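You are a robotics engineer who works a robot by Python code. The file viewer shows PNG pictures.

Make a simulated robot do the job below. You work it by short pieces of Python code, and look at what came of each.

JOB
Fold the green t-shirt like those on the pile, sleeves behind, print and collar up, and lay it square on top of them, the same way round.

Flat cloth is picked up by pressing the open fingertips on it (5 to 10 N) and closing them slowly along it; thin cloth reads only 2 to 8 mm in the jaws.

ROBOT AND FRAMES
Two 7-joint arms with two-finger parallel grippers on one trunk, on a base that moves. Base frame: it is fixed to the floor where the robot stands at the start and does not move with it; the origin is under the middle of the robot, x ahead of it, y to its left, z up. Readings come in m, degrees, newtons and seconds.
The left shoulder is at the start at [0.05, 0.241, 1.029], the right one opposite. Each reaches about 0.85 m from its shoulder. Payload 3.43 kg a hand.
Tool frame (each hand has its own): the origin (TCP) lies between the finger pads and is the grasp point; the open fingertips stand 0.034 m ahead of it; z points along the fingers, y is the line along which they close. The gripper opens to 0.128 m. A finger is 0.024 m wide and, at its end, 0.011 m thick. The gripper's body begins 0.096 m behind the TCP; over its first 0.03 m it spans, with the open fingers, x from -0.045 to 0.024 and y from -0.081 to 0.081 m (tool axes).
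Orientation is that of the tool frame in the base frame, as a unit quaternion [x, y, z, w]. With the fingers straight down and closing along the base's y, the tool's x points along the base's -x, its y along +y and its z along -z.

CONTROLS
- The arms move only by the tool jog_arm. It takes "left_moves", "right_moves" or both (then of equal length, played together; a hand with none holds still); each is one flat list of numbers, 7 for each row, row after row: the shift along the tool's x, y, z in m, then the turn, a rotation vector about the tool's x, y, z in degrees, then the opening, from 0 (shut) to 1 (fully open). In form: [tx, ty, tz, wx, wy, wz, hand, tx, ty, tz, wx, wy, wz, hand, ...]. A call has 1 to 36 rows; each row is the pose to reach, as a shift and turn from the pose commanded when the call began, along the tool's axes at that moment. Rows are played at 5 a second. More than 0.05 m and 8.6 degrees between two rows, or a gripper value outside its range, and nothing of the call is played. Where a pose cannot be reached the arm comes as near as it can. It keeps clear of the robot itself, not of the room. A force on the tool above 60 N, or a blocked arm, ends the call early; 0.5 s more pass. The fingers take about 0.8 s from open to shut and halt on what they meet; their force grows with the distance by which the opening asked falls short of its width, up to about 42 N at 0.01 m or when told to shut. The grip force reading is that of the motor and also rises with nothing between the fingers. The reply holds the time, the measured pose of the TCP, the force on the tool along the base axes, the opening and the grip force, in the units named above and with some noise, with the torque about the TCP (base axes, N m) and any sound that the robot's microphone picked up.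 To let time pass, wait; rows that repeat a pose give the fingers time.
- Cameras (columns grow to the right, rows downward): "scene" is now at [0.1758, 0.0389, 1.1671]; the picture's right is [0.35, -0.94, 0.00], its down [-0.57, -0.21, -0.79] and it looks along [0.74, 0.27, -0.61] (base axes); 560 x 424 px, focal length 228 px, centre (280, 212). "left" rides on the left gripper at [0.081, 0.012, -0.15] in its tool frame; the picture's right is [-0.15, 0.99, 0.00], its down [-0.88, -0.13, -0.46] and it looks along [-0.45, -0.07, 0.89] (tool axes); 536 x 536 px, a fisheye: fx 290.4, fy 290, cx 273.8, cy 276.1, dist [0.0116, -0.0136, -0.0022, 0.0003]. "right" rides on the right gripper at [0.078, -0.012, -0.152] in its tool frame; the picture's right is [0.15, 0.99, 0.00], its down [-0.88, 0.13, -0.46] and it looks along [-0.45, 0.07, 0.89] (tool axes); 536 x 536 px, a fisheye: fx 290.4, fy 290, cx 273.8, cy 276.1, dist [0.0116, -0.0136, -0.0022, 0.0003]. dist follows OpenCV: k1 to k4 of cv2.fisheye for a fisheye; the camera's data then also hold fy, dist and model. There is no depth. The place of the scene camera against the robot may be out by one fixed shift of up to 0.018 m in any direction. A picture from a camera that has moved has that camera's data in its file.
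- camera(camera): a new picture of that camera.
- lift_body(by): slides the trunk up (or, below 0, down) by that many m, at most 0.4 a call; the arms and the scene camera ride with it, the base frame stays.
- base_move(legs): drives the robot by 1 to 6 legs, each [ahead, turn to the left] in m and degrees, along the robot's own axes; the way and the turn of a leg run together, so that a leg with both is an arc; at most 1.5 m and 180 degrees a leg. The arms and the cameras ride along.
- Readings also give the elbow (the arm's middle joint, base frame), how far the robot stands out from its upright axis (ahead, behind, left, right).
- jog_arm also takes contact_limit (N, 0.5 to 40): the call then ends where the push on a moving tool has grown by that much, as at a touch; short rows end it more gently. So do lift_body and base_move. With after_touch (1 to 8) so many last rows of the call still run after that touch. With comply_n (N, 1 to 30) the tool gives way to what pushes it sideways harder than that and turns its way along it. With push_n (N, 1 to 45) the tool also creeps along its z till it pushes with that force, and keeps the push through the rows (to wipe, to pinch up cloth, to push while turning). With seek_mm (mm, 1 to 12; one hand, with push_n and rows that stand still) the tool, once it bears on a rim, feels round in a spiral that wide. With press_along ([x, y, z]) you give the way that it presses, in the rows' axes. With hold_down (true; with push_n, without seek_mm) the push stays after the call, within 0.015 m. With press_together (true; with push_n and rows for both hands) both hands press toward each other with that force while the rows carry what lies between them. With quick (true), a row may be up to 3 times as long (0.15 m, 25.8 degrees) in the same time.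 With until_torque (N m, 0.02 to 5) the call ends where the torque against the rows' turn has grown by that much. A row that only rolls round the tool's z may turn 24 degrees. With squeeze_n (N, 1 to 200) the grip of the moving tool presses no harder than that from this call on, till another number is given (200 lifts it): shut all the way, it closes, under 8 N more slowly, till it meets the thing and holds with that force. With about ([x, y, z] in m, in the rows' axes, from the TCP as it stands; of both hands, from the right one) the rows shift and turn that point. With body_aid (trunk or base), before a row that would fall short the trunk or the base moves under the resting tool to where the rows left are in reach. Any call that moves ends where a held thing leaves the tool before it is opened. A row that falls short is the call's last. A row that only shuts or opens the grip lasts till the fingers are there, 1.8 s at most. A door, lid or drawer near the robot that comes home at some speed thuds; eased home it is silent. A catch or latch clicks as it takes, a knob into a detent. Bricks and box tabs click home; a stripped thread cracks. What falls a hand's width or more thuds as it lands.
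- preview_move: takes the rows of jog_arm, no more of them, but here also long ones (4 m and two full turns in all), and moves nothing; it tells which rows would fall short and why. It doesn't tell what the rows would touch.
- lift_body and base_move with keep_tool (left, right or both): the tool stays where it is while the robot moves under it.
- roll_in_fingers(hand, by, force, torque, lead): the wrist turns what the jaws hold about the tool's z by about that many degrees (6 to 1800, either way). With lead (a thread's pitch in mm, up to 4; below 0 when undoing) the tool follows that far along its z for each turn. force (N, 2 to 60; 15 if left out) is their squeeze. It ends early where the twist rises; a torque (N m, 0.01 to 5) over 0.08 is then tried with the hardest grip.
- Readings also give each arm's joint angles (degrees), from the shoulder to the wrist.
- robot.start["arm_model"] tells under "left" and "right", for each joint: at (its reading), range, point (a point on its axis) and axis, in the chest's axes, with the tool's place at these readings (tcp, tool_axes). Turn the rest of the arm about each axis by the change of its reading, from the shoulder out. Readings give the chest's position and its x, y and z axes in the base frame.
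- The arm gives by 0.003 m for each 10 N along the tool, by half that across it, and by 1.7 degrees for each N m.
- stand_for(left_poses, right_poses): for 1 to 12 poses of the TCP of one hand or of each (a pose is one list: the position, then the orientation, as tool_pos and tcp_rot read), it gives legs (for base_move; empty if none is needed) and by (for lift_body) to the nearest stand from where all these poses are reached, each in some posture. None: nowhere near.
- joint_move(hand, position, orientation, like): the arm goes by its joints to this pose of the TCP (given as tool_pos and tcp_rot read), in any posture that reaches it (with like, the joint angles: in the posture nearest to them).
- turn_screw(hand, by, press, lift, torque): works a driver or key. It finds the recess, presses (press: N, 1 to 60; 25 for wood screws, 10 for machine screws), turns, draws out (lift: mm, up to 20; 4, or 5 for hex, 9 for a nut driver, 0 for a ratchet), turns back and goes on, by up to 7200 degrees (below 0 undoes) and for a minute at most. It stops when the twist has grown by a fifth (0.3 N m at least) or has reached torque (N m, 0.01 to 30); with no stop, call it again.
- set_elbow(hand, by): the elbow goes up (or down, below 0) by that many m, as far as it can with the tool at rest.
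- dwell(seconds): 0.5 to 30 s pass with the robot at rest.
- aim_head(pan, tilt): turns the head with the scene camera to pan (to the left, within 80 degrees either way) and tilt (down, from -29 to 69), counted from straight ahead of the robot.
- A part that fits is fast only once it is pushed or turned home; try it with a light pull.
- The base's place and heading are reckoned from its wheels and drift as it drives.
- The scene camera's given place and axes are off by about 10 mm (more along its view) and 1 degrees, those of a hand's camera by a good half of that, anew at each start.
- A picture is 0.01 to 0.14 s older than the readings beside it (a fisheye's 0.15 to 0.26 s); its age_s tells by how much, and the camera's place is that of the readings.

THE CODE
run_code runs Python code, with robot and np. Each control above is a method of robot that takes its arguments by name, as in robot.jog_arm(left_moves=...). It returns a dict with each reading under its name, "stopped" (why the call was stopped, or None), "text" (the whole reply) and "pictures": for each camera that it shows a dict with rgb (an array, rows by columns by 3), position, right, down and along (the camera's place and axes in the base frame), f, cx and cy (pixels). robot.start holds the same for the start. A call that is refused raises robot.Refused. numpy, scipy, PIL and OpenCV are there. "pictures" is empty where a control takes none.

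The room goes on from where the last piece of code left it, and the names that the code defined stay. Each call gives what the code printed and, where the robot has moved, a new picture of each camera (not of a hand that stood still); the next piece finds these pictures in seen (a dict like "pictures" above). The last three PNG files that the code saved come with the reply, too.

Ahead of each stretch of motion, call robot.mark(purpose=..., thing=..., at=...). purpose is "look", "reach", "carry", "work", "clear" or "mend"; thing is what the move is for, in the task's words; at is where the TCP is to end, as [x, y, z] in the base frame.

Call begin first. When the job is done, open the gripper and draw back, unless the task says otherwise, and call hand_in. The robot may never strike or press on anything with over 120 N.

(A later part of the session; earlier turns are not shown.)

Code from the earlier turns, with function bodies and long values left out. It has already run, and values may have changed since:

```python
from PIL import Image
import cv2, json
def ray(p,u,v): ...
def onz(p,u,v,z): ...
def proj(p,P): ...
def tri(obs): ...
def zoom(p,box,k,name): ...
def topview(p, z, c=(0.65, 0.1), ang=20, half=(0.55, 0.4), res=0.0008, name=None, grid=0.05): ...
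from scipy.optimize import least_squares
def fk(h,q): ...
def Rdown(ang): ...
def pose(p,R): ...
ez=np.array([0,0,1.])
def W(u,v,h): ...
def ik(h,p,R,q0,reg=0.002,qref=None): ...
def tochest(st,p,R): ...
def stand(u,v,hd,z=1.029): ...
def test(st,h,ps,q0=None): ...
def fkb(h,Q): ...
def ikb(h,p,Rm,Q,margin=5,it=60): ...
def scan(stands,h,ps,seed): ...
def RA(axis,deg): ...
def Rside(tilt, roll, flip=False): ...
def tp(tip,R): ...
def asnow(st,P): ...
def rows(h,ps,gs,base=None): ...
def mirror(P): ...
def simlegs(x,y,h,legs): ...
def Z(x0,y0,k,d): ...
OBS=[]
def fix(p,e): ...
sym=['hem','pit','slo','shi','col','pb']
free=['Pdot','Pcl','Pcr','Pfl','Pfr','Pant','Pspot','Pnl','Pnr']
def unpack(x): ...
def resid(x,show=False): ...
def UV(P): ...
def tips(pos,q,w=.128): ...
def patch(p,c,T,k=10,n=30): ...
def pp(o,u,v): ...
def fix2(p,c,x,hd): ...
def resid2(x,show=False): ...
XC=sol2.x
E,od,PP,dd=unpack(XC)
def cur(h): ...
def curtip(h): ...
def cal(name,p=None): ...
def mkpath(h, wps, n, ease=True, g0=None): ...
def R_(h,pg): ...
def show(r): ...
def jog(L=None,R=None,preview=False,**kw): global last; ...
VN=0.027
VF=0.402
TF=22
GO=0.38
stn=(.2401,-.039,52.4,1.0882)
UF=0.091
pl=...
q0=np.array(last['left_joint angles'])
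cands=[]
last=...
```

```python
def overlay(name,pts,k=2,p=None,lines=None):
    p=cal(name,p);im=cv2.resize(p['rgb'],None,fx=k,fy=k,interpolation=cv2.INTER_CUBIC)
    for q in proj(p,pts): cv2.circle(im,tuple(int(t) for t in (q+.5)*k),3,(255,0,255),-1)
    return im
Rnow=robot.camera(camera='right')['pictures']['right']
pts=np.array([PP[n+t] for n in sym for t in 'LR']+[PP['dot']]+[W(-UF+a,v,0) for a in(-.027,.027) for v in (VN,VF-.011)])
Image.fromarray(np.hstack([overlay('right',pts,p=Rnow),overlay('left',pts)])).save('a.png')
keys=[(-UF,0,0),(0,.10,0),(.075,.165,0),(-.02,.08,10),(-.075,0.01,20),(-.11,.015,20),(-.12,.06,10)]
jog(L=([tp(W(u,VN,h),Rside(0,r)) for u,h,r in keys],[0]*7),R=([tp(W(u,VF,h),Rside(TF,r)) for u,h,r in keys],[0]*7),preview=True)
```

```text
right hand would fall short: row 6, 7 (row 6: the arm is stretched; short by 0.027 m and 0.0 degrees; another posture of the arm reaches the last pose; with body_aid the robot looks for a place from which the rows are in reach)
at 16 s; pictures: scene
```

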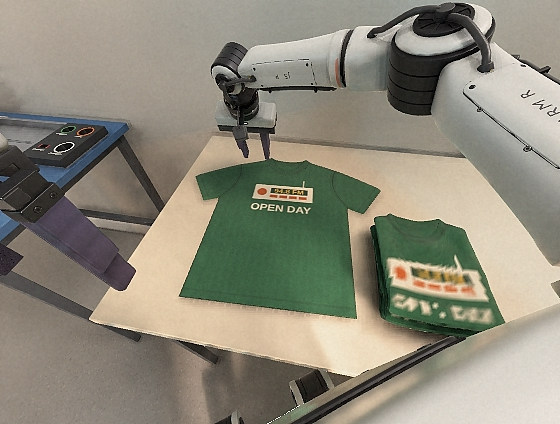

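View /workdir/runs/start0/a.png

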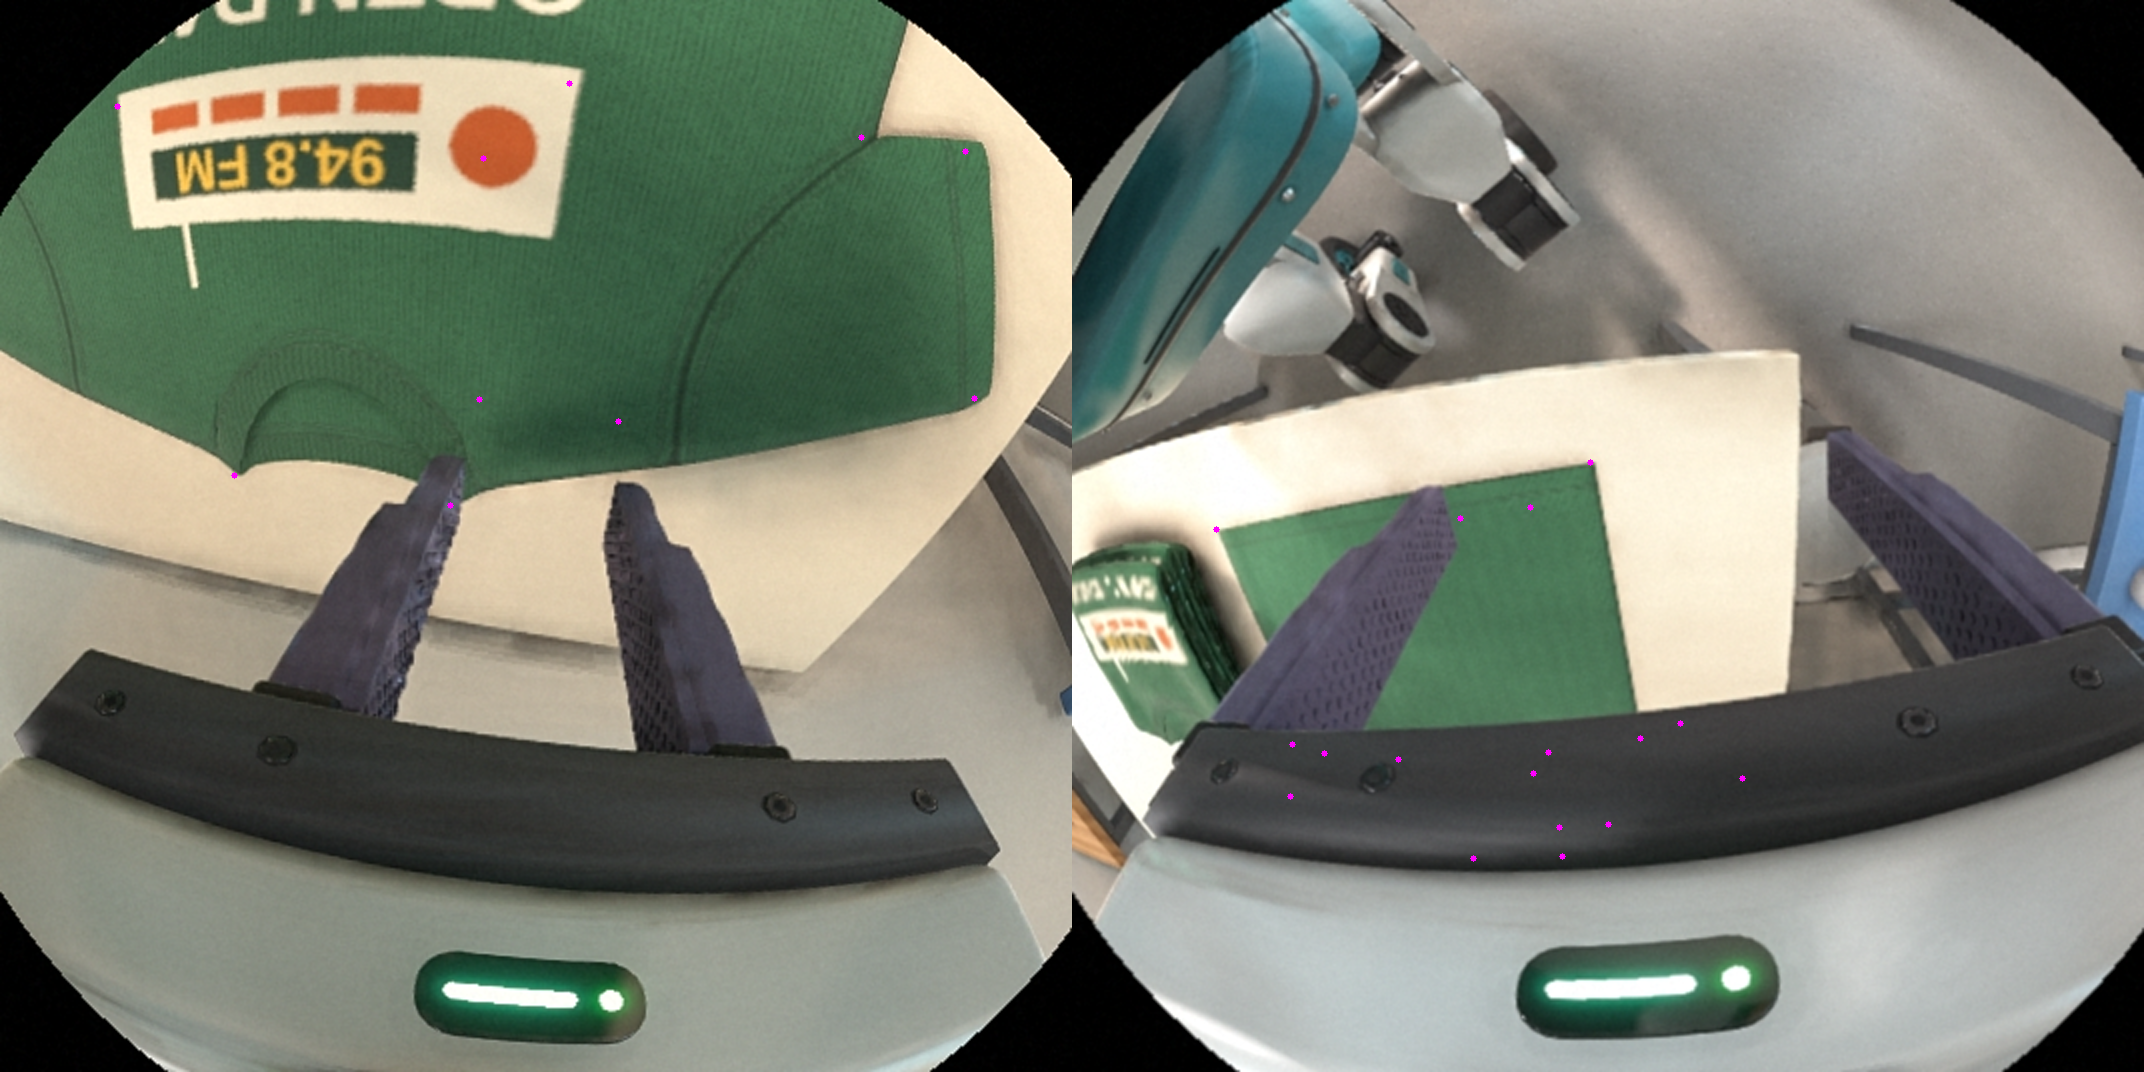

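```python
OBS.append(('right',1,Rnow,Z(0,0,2,dict(pbR=(118,95),pbL=(585,70),dot=(494,146),pitL=(878,137),sloL=(987,143),shiL=(992,398),colR=(241,474)))))
OBS.append(('left',1,dict(seen['left']),Z(0,0,2,dict(hemL=(1594-1072,463),hemR=(1219-1072,530),tc=(1798-1072,354)))))
sol2=least_squares(resid2,XC,loss='soft_l1',x_scale='jac');resid2(sol2.x,True);XC=sol2.x
E,od,PP,dd=unpack(XC);print();print(E,od,XC[21:25],dd,XC[-6:])
A0=XC[23];ZT=XC[24];O=np.array([*XC[21:23],ZT])
ev=np.array([np.cos(np.radians(A0)),np.sin(np.radians(A0)),0]);eu=np.array([ev[1],-ev[0],0])
for n in free+['tc']: print(n,UV(PP[n]))
show(last)
```

```text
scene 0 [0.5 0.4 0.4 0.5 0.8 0.  0.2 0.2 0.8 0.2 0.1 0.6 0.2 0.7 0.2 0.2 0.3 0.9
 0.3 1.4]
right 0 [0.  0.3 0.8 0.9 0.5 0.5]
left 0 [0.6 0.1 0.8 0.9]
scene 1 [0.2 0.5 0.4 0.4 0.9 0.2 0.5 0.6 0.4 0.3 0.5 0.1 0.4 0.6 0.1 0.4 0.3 0.2
 0.3 0.5 2.9 0.9]
right 1 [0.4 0.1 0.3 0.6 1.1 0.3 1.  0.3 1.  0.5 0.4 0.1 0.1 0.4 0.1 0.3 0.4 0.1
 0.1 0.4 0.4 0.5]
left 1 [0.1 0.3 0.6 0.5 0.4 0.2 1.2 1.  0.5 0.5 1. ]
right 1 [0.2 0.3 0.1 0.7 1.4 1.2 1.4]
left 1 [0.8 0.5 0.5]
right right 0 [-0.4  0.3]; right right 1 [ 0.  -0.3]; right right 2 [ 0.1 -0.5]; right right 3 [-0.2  0.5]; left left 0 [0.6 0.2]; left left 1 [0.9 0.5]; left left 2 [0.8 0.5]; left left 3 [0.1 0.4]; left right 2 [-0.6 -0.2]; left right 3 [-1.2 -0.6]; left right 2 [-0.5 -0.2]; left right 3 [-1.6 -0.5]; scene right 0 [0.9 0.3]; scene right 1 [0.9 0.2]; scene right 2 [-1.3  0.3]; scene left 1 [-4.2 -0.5]; scene right 0 [1.3 1.1]; scene right 1 [1.7 1.9]; scene right 2 [0.3 1.6]; scene right 3 [0.1 0.7]; 
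{'scene': array([ 0.0094,  0.002 , -0.0118,  0.0077, -0.0013,  0.0197]), 'left': array([-0.0049,  0.0112,  0.0076,  0.0067, -0.0003, -0.0055]), 'right': array([ 0.0038,  0.0016,  0.0046, -0.0028,  0.0037, -0.0135])} [ 0.0054  0.002  -0.3951] [ 0.4679  0.1529 22.4403  0.7874] [ 0.1646  0.      0.1663  0.2614  0.2036  0.2463  0.2589  0.3352  0.053
  0.4458  0.0783  0.2686 -0.0563  0.2958] [-0.0001  0.0008  0.0054  0.      0.0022  0.0003]
Pdot [0.2322 0.0671 0.0564]
Pcl [0.2431 0.2115 0.0479]
Pcr [0.3425 0.2086 0.0472]
Pfl [0.2064 0.1908 0.0538]
Pfr [0.3847 0.1845 0.0482]
Pant [0.3431 0.1185 0.0505]
Pspot [0.285  0.0055 0.0517]
Pnl [0.2037 0.0027 0.0519]
Pnr [ 0.3733 -0.0039  0.0491]
tc [-0.3112 -0.0582 -0.002 ]
t 15.8 stopped None
left tip [-0.1978 -0.0495  0.1967] F [-0.4, 1.1, -1.2] w 0.128 gf 0.1 [107.4, 37.9, -76.5, 116.1, -66.3, 104.9, -127.2]
right tip [-0.0859  0.4019  0.0369] F [-0.1, 0.0, -1.6] w 0.0488 gf 0.1 [99.0, 15.5, -112.0, 57.2, -93.3, 71.4, -106.1]
at 16 s; pictures: none, as the robot has not moved
```

```python
UF=0.090;VF=0.399;VN=0.026
robot.mark(purpose='reach',thing='green t-shirt',at=tp(W(-UF,VN,0),Rside(0,0))[:3])
pl=mkpath('left',[(W(-UF-.008,VN-.005,.07),Rside(0,0),GO),(W(-UF,VN,.012),Rside(0,0),GO)],12)
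pr=mkpath('right',[(W(-UF,VF,.016),Rside(TF,0),GO)],12,g0=GO)
jog(L=pl,R=pr)
def dirtool(h,d): return [float(x) for x in cur(h)[1].inv().apply(d)]
print(dirtool('right',-ez))
```

```text
t 18.6 stopped None
left tip [-0.0901  0.0256  0.0118] F [0.3, 0.5, -0.5] w 0.048 gf 0.0 [94.7, 14.5, -98.0, 108.2, -87.8, 82.2, -117.0]
right tip [-0.0898  0.3993  0.0157] F [0.8, 1.2, 0.9] w 0.0488 gf 0.1 [97.0, 14.6, -112.6, 56.5, -94.3, 69.8, -105.0]
[0.3739414684306026, 0.0017244587060158134, 0.9274507018867019]
at 19 s; pictures: scene, right, left
```

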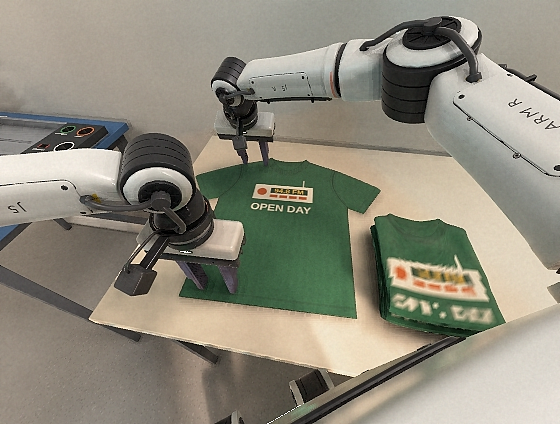

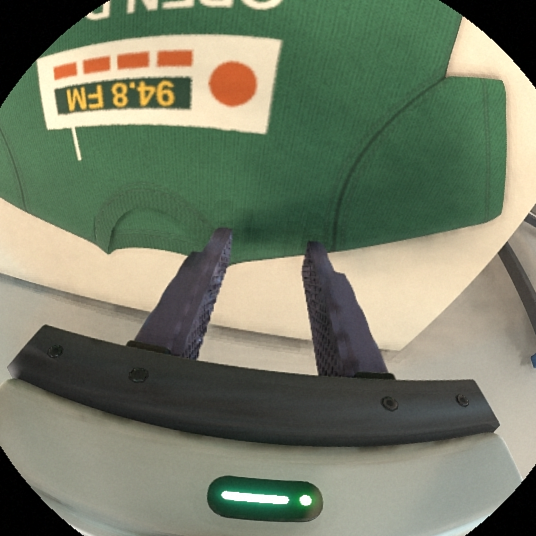

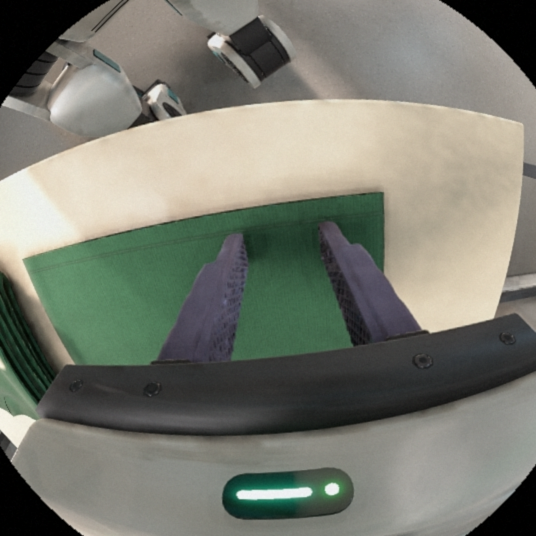

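```python
robot.mark(purpose='work',thing='green t-shirt',at=tp(W(-UF,VN,0),Rside(0,0))[:3])
n=7
dR=dirtool('right',-ev*.003)
last=robot.jog_arm(left_moves=[0,0,0,0,0,0,GO]*n,right_moves=(dR+[0,0,0,GO])*n,push_n=7);show(last);print(last['text'][-600:])
```

```text
t 20.4 stopped None
left tip [-0.0898  0.0258 -0.0038] F [-0.1, 1.0, 0.6] w 0.048 gf 0.1 [93.1, 14.4, -99.4, 107.9, -89.8, 80.9, -116.9]
right tip [-0.0899  0.4022  0.002 ] F [-0.5, 1.5, 1.6] w 0.0488 gf 0.0 [95.4, 14.1, -112.9, 55.0, -94.8, 68.6, -105.4]
.63, 1.46]
right_wrist_torque: [-0.49, -0.1, -0.31]
right_width: 0.0488
right_grip_force: 0.0
right_joint angles: [95.4, 14.1, -112.9, 55.0, -94.8, 68.6, -105.4]
right_elbow: [0.693, 0.059, 1.108]
left joints allow a turn about the tool's z of: [50.0, -290.0]
right joints allow a turn about the tool's z of: [280.0, -60.0]
trunk travel left (down, up): [-0.259, 0.142]
robot x, y, heading: [0.2418, -0.04, 52.4]
stands out: [0.71, 0.28, 0.35, 0.37]
chest position: [0.2401, -0.039, 1.0874]
chest axes: [[0.6108, 0.7918, 0.0001], [-0.7918, 0.6108, 0.0], [0.0, 0.0, 1.0]]
head pan, tilt: [-22.0, 50.0]
at 20 s; pictures: scene, right, left
```

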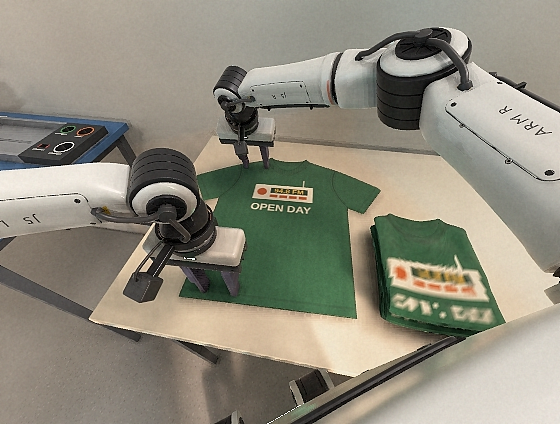

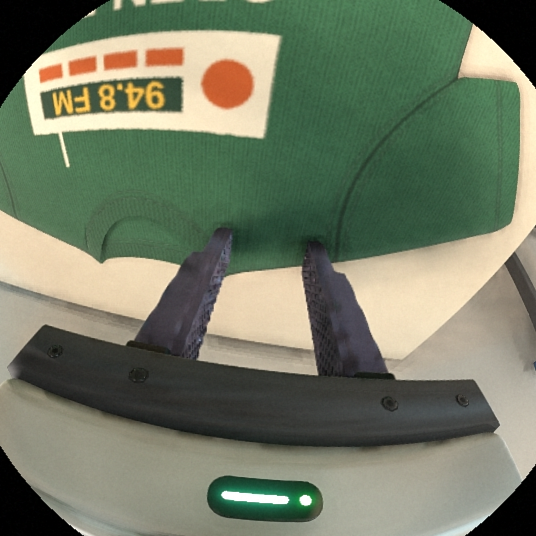

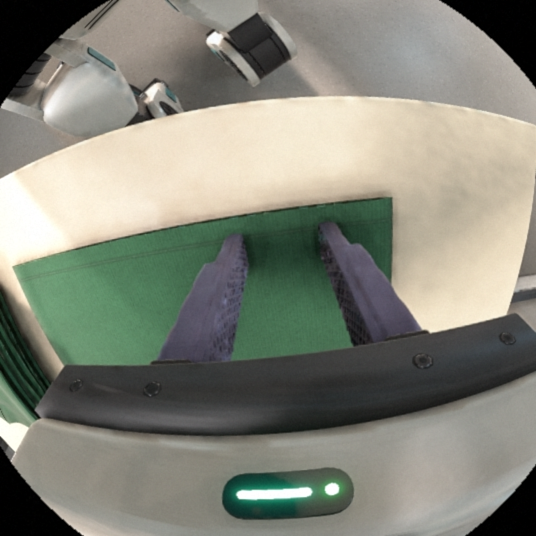

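```python
gs=[GO]*4+list(np.linspace(GO,0,9)[1:])+[0,0]
mv=[float(x) for g in gs for x in [0,0,0,0,0,0,g]]
last=robot.jog_arm(left_moves=mv,right_moves=mv,push_n=7);show(last);print(last['text'][:300])
```

```text
t 45.8 stopped None
left tip [-0.0895  0.0263 -0.005 ] F [0.1, 1.4, 7.2] w 0.0032 gf 41.9 [92.8, 14.3, -99.3, 107.6, -90.0, 80.8, -116.8]
right tip [-0.0907  0.4051 -0.0005] F [1.2, 0.4, 7.5] w 0.0037 gf 41.9 [94.8, 13.7, -112.8, 53.9, -95.1, 68.0, -106.0]
time_s: 45.8
left_tool_pos: [0.458, 0.2457, 0.8164]
left_tcp_rot: [-0.196, 0.981, -0.001, 0.001]
left_wrist_force: [0.1, 1.4, 7.2]
left_mean force: [-0.36, 0.96, 6.85]
left_wrist_torque: [-0.05, 0.28, 0.19]
left_width: 0.0032
left_grip_force: 41.9
left_joint angles: [92.8, 14.3, -99.3, 107.6, -90.0,
at 46 s; pictures: scene, right, left
```

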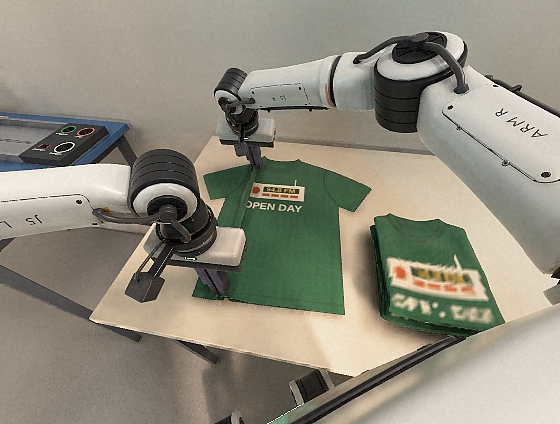

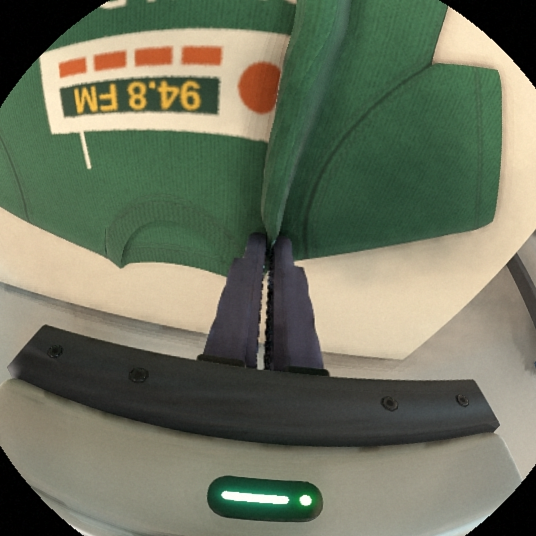

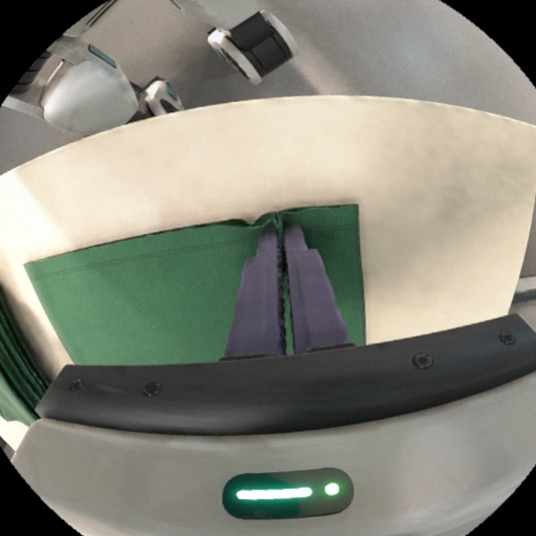

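```python
ZT=ZT-0.005;O[2]=ZT   # h now counts from the table top as felt
VFh=0.406;VNh=0.025
robot.mark(purpose='work',thing='green t-shirt',at=tp(W(.055,VNh,.17),Rside(0,0))[:3])
keys=[(-.082,.025,0),(-.025,.10,0),(.055,.172,0)]
pl=mkpath('left',[(W(u,VNh,h),Rside(0,r),0) for u,h,r in keys],14,g0=0)
pr=mkpath('right',[(W(u,VFh,h+.003),Rside(TF,r),0) for u,h,r in keys],14,g0=0)
jog(L=pl,R=pr)
```

```text
t 49.1 stopped None
left tip [0.0549 0.0242 0.1674] F [0.4, 0.7, -2.6] w 0.0032 gf 42.1 [108.9, -9.5, -81.1, 91.7, -71.2, 95.0, -106.8]
right tip [0.0557 0.406  0.1691] F [-0.5, 0.5, -0.3] w 0.0037 gf 42.1 [115.4, 40.4, -108.9, 79.9, -90.9, 83.1, -112.2]
at 50 s; pictures: scene, right, left
```

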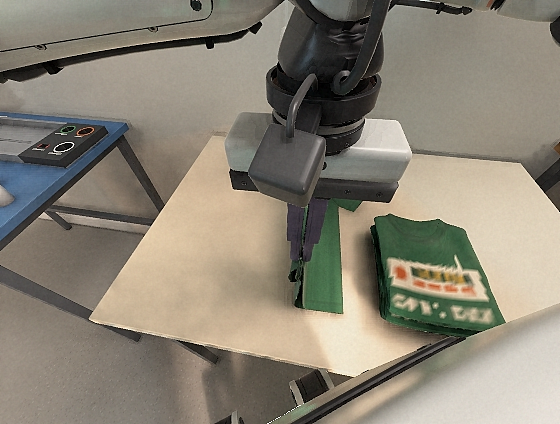

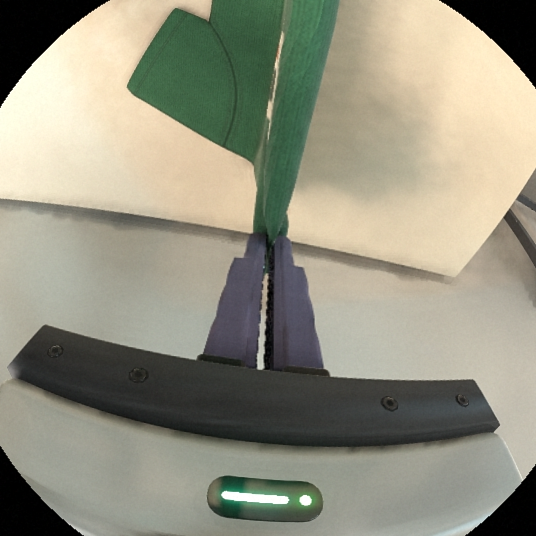

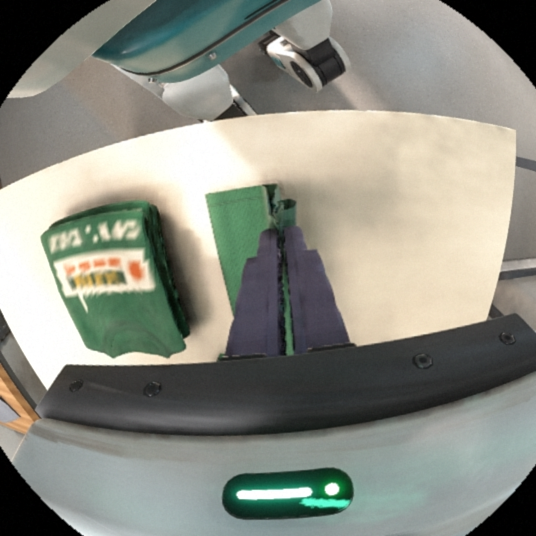

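```python
zoom(seen['scene'],(260,190,380,330),8,'a.png');zoom(seen['right'],(200,0,380,280),4,'b.png');zoom(seen['left'],(190,160,350,300),7,'c.png')
print(UV(onz(cal('scene'),343,313,ZT+.003)),UV(onz(cal('left'),206,194,ZT+.003)),UV(onz(cal('right'),127.5,87,ZT+.003)))
```

```text
[0.1426 0.0061 0.003 ] [0.1418 0.0057 0.003 ] [0.235  0.3402 0.003 ]
at 50 s; pictures: a.png, b.png, c.png
```

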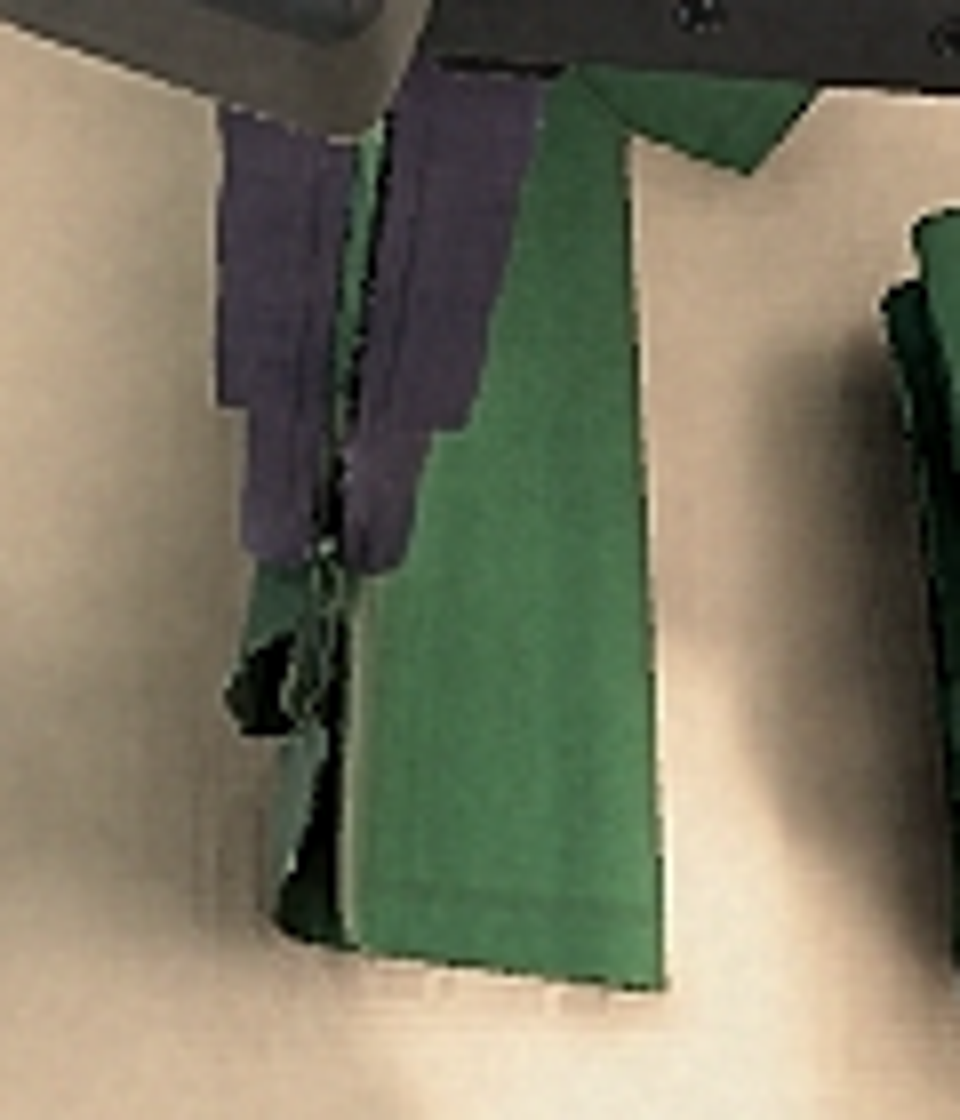

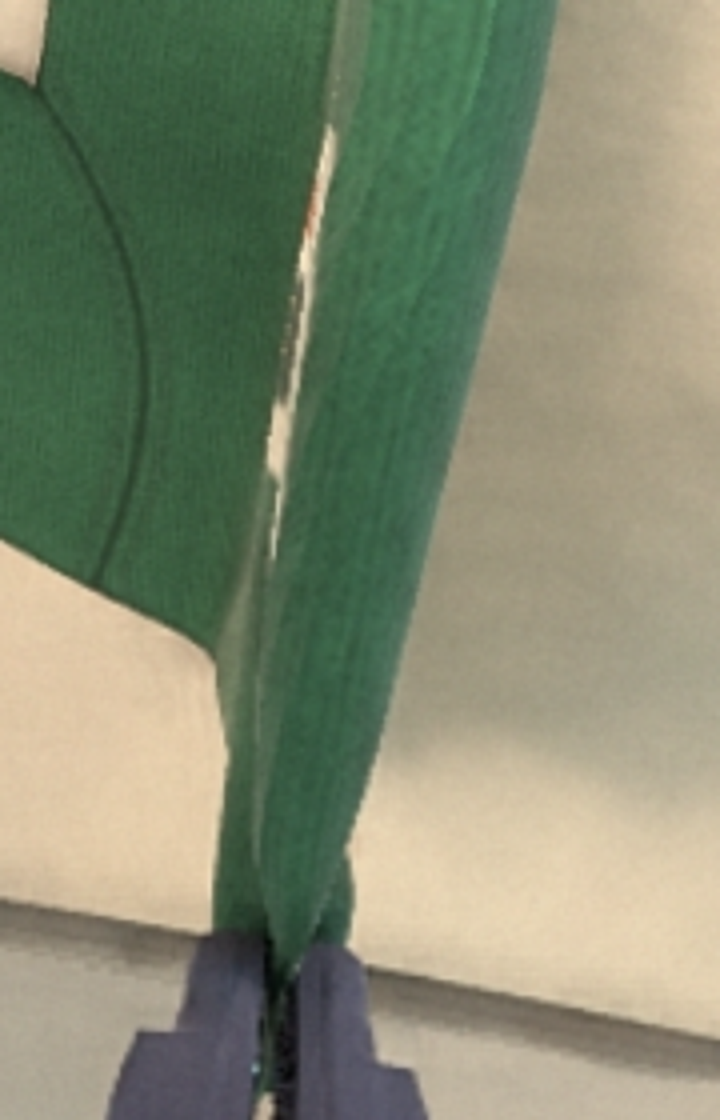

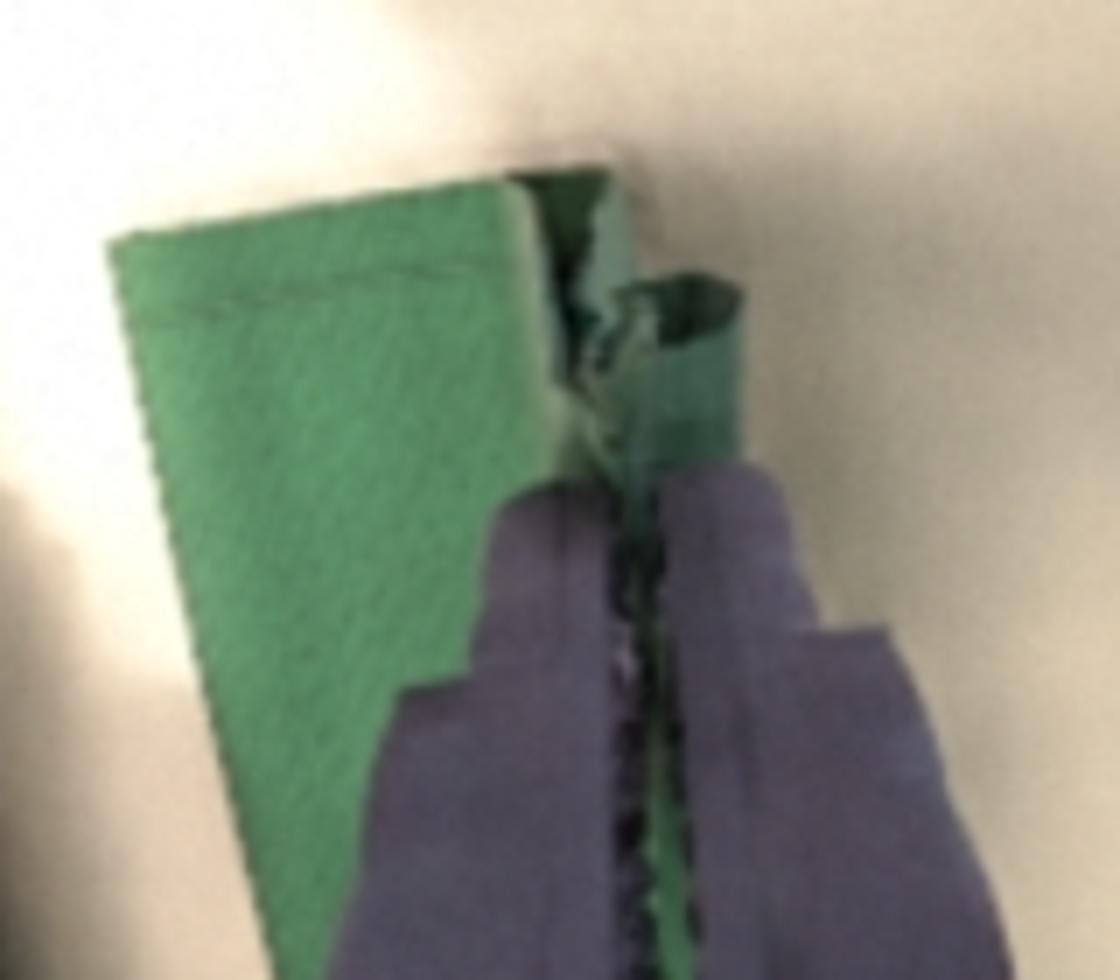

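```python
for tf,rl in((22,10),(30,15),(35,20),(38,25)):
    keys=[(.02,.145,0,22),(-.05,.07,rl/2,(22+tf)/2),(-.10,.018,rl,tf),(-.115,.012,rl,tf),(-.135,.03,rl*.7,tf),(-.13,.07,rl*.3,tf)]
    print(tf,rl);jog(L=([tp(W(u,VNh,h),Rside(0,r)) for u,h,r,t in keys],[0]*6),R=([tp(W(u,VFh,h),Rside(t,r)) for u,h,r,t in keys],[0]*6),preview=True)
```

```text
22 10
every row is in reach
30 15
every row is in reach
35 20
every row is in reach
38 25
every row is in reach
at 55 s; pictures: scene
```

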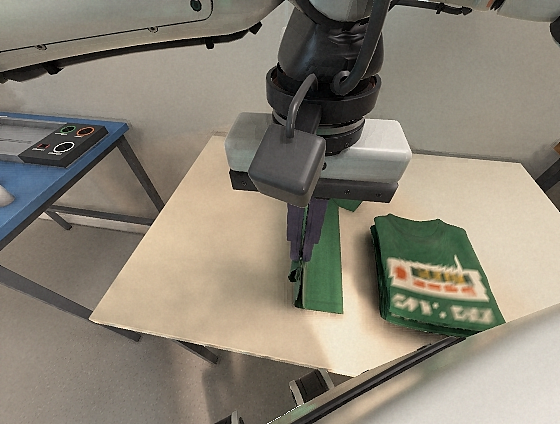

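```python
robot.mark(purpose='work',thing='green t-shirt',at=tp(W(-.112,VNh,.012),Rside(0,18))[:3])
keys=[(.025,.148,3,22),(-.02,.098,8,24),(-.055,.056,13,26),(-.088,.026,17,28),(-.112,.013,18,29)]
pl=mkpath('left',[(W(u,VNh,h),Rside(0,r),0) for u,h,r,t in keys],20,g0=0)
pr=mkpath('right',[(W(u,VFh,h+.005),Rside(t,r),0) for u,h,r,t in keys],20,g0=0)
jog(L=pl,R=pr)
def tv(name='a.png',z=0.006,c=(.06,.2),half=(.35,.28),res=.0006,cam='scene'): topview(cal(cam),ZT+z,c=W(*c,0)[:2],ang=A0,half=half,res=res,name=name)
tv(c=(0,.2))
```

```text
t 59.7 stopped None
left tip [-0.1115  0.0249  0.0121] F [1.5, -0.9, -1.1] w 0.0032 gf 41.5 [83.9, 30.6, -89.9, 108.2, -83.6, 75.6, -133.9]
right tip [-0.1118  0.4057  0.0186] F [1.3, -1.9, 0.3] w 0.0037 gf 41.8 [88.4, -10.7, -117.6, 19.8, -99.0, 79.8, -119.8]
at 60 s; pictures: scene, right, left, a.png
```

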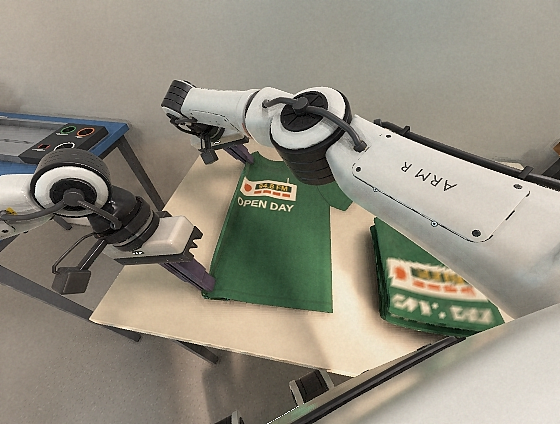

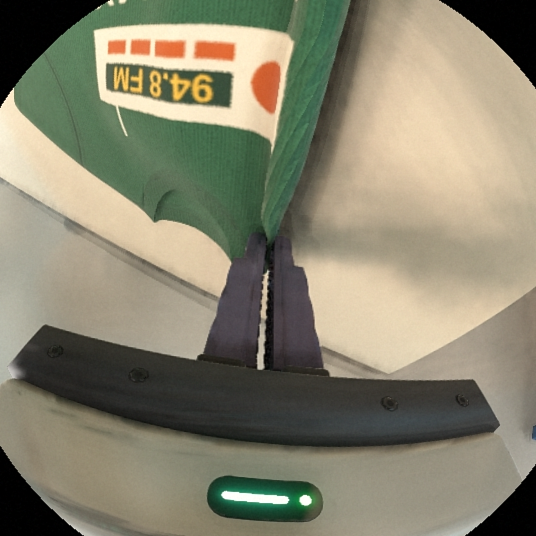

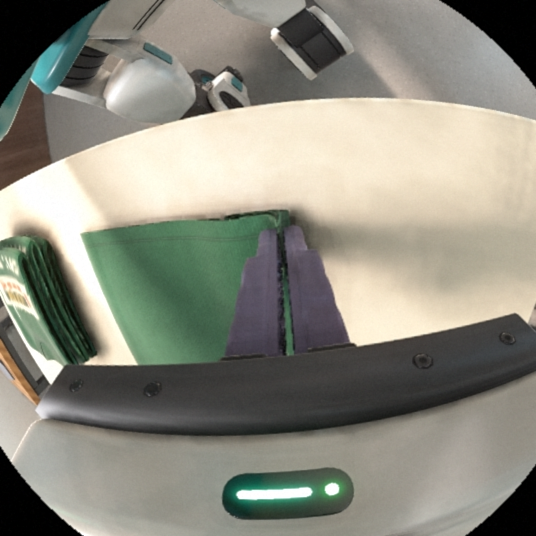

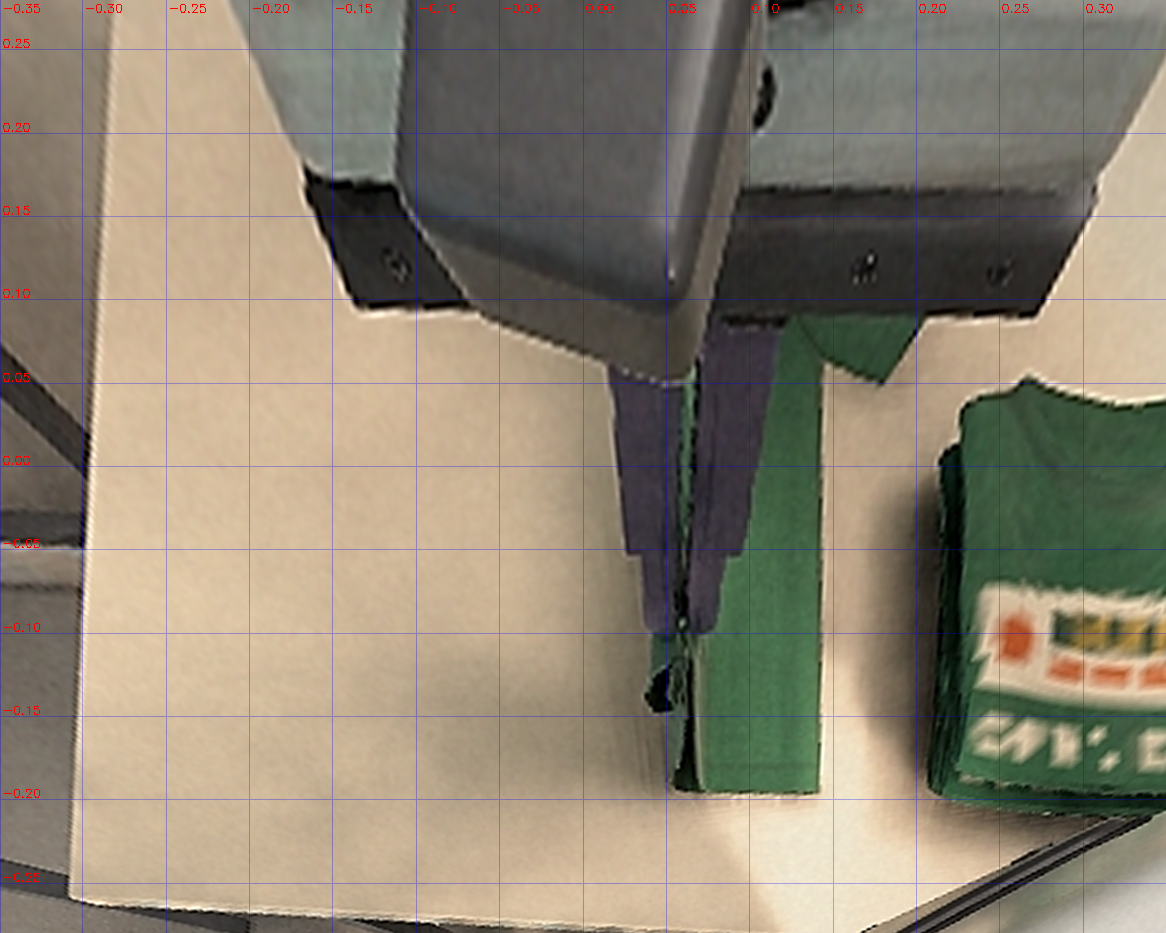

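```python
tv(c=(0,.2));zoom(seen['left'],(60,170,340,300),5,'b.png');zoom(seen['scene'],(190,260,350,330),9,'c.png')
```

```text
at 60 s; pictures: a.png, b.png, c.png
```

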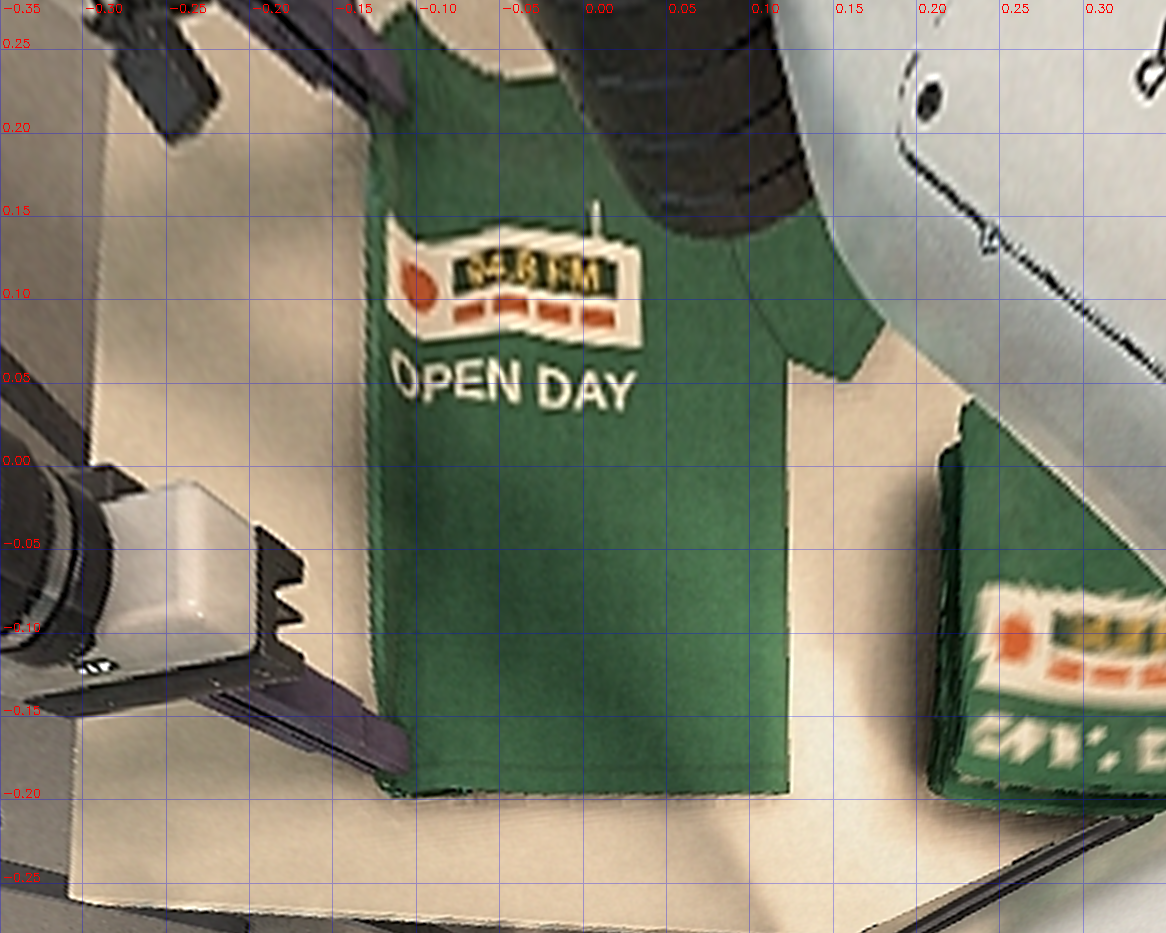

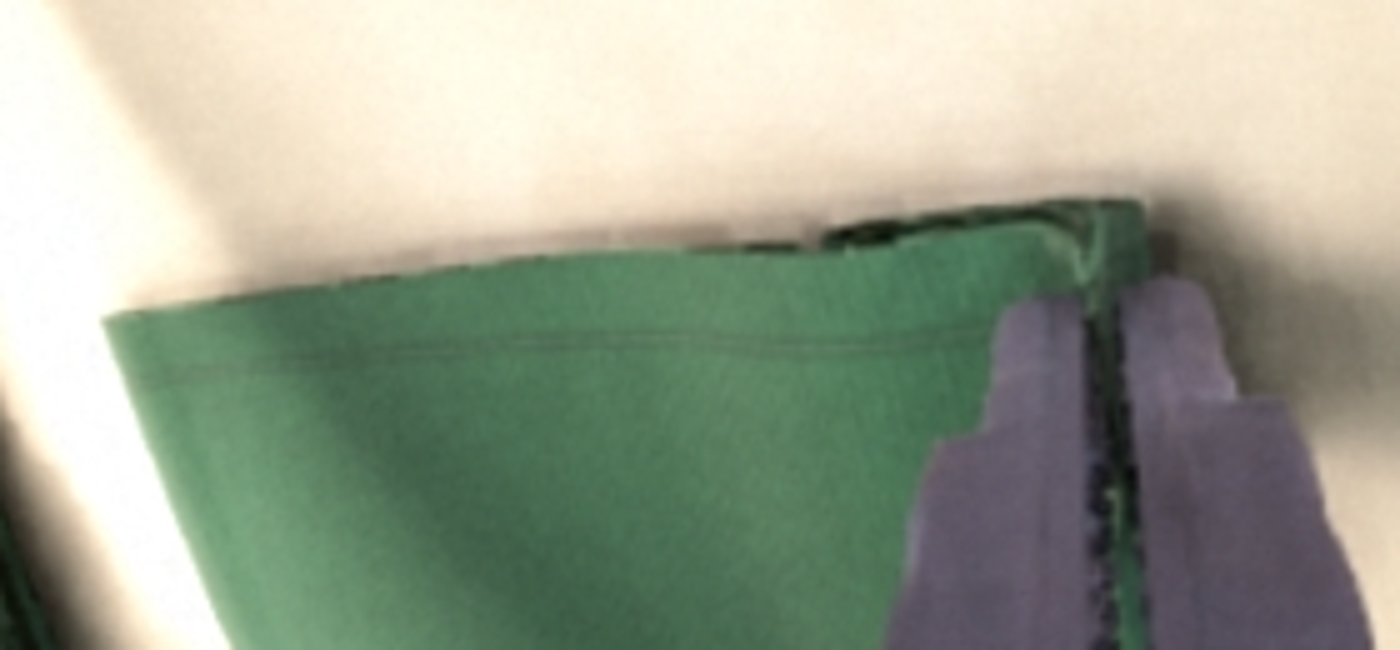

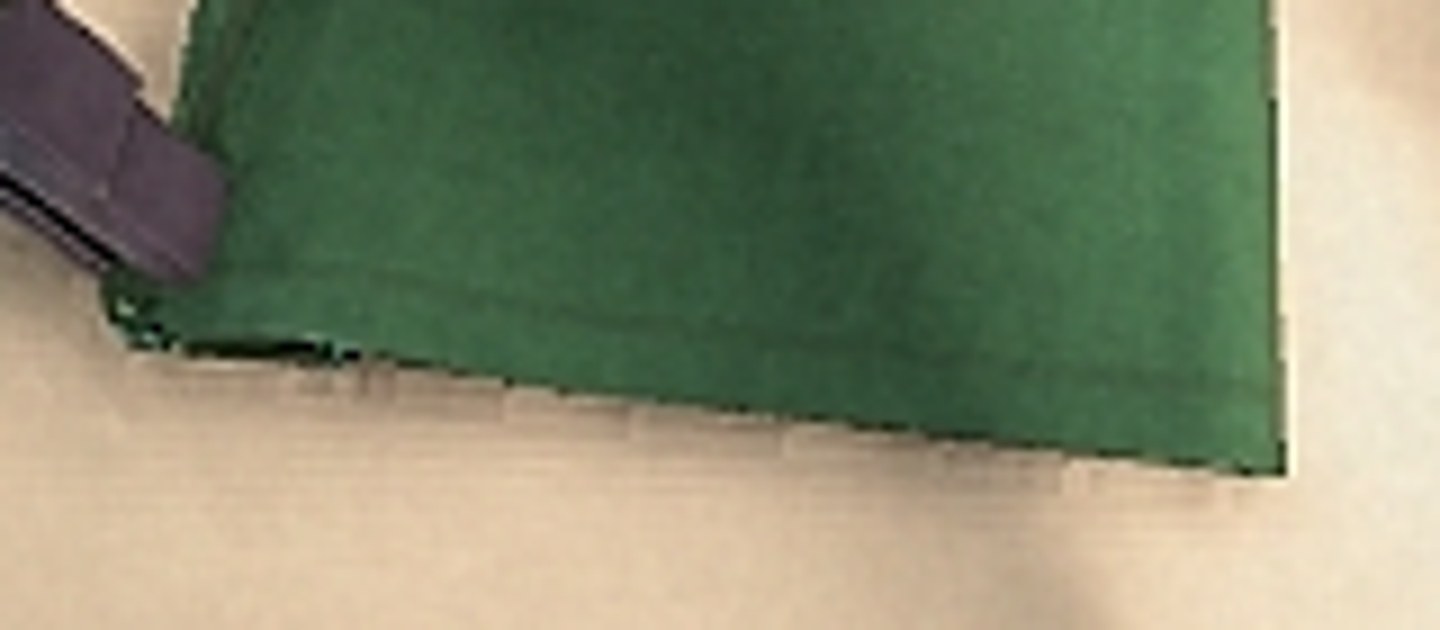

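```python
robot.mark(purpose='clear',thing='green t-shirt',at=tp(W(-.13,VNh,.06),Rside(0,8))[:3])
def seq(h,keys):  # explicit rows: (tip,R,g)
    return [tp(k[0],k[1]) for k in keys],[k[2] for k in keys]
keys=[(-.113,.014,18,29,.2),(-.114,.015,18,29,.25),(-.116,.016,18,29,.25),(-.119,.018,17,29,.25),(-.126,.022,15,29,.25),(-.134,.028,13,29,.25),(-.14,.038,11,29,.28),(-.14,.052,8,28,.32),(-.132,.068,5,27,GO)]
pl=seq('left',[(W(u,VNh,h),Rside(0,r),g) for u,h,r,t,g in keys]);pr=seq('right',[(W(u,VFh,h+.005),Rside(t,r),g) for u,h,r,t,g in keys])
jog(L=pl,R=pr,preview=True)
jog(L=pl,R=pr)
```

```text
every row is in reach
t 62.3 stopped None
left tip [-0.1321  0.0248  0.0684] F [-0.6, 0.2, -2.5] w 0.0483 gf 0.1 [94.4, 25.1, -89.1, 108.8, -82.3, 87.4, -126.0]
right tip [-0.1322  0.4066  0.0723] F [2.7, 0.3, -1.7] w 0.0488 gf 0.1 [96.5, 1.1, -107.8, 38.2, -99.1, 78.3, -112.0]
at 62 s; pictures: scene, right, left
```

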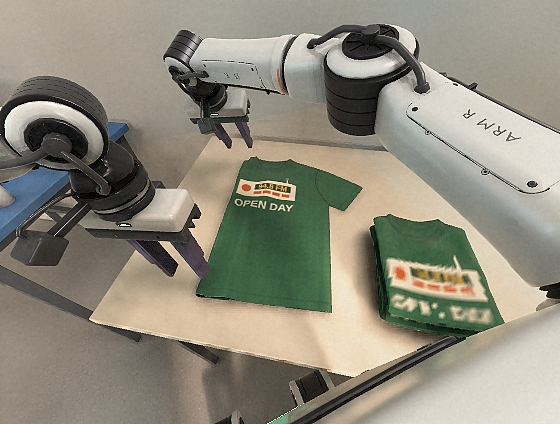

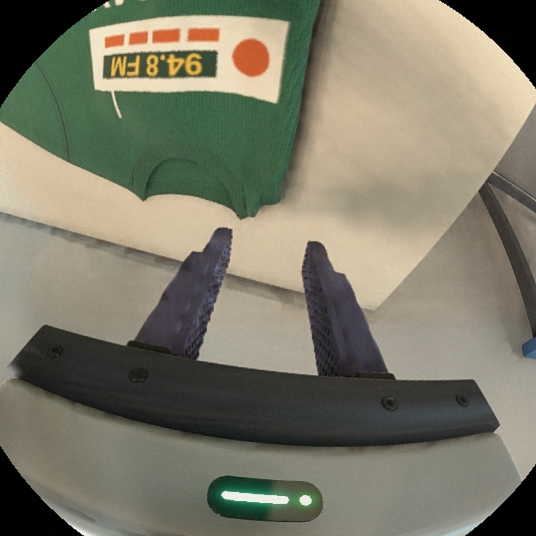

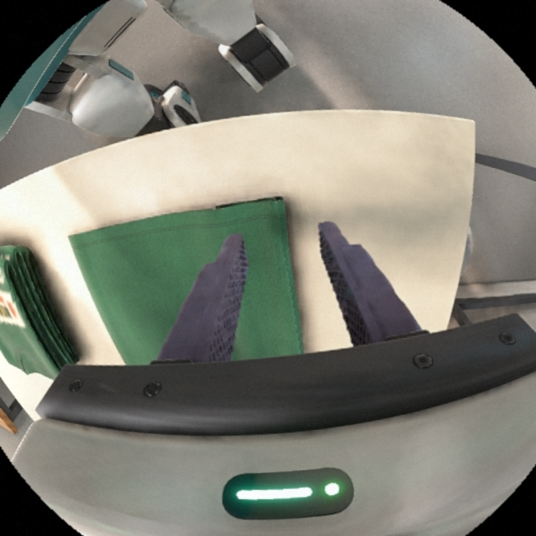

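```python
tv(c=(0,.22),half=(.3,.27),res=.0005);tv('b.png',c=(0,.32),half=(.25,.17),res=.0005,cam='right');tv('c.png',c=(0,.08),half=(.25,.15),res=.0005,cam='left')
```

```text
at 62 s; pictures: a.png, b.png, c.png
```

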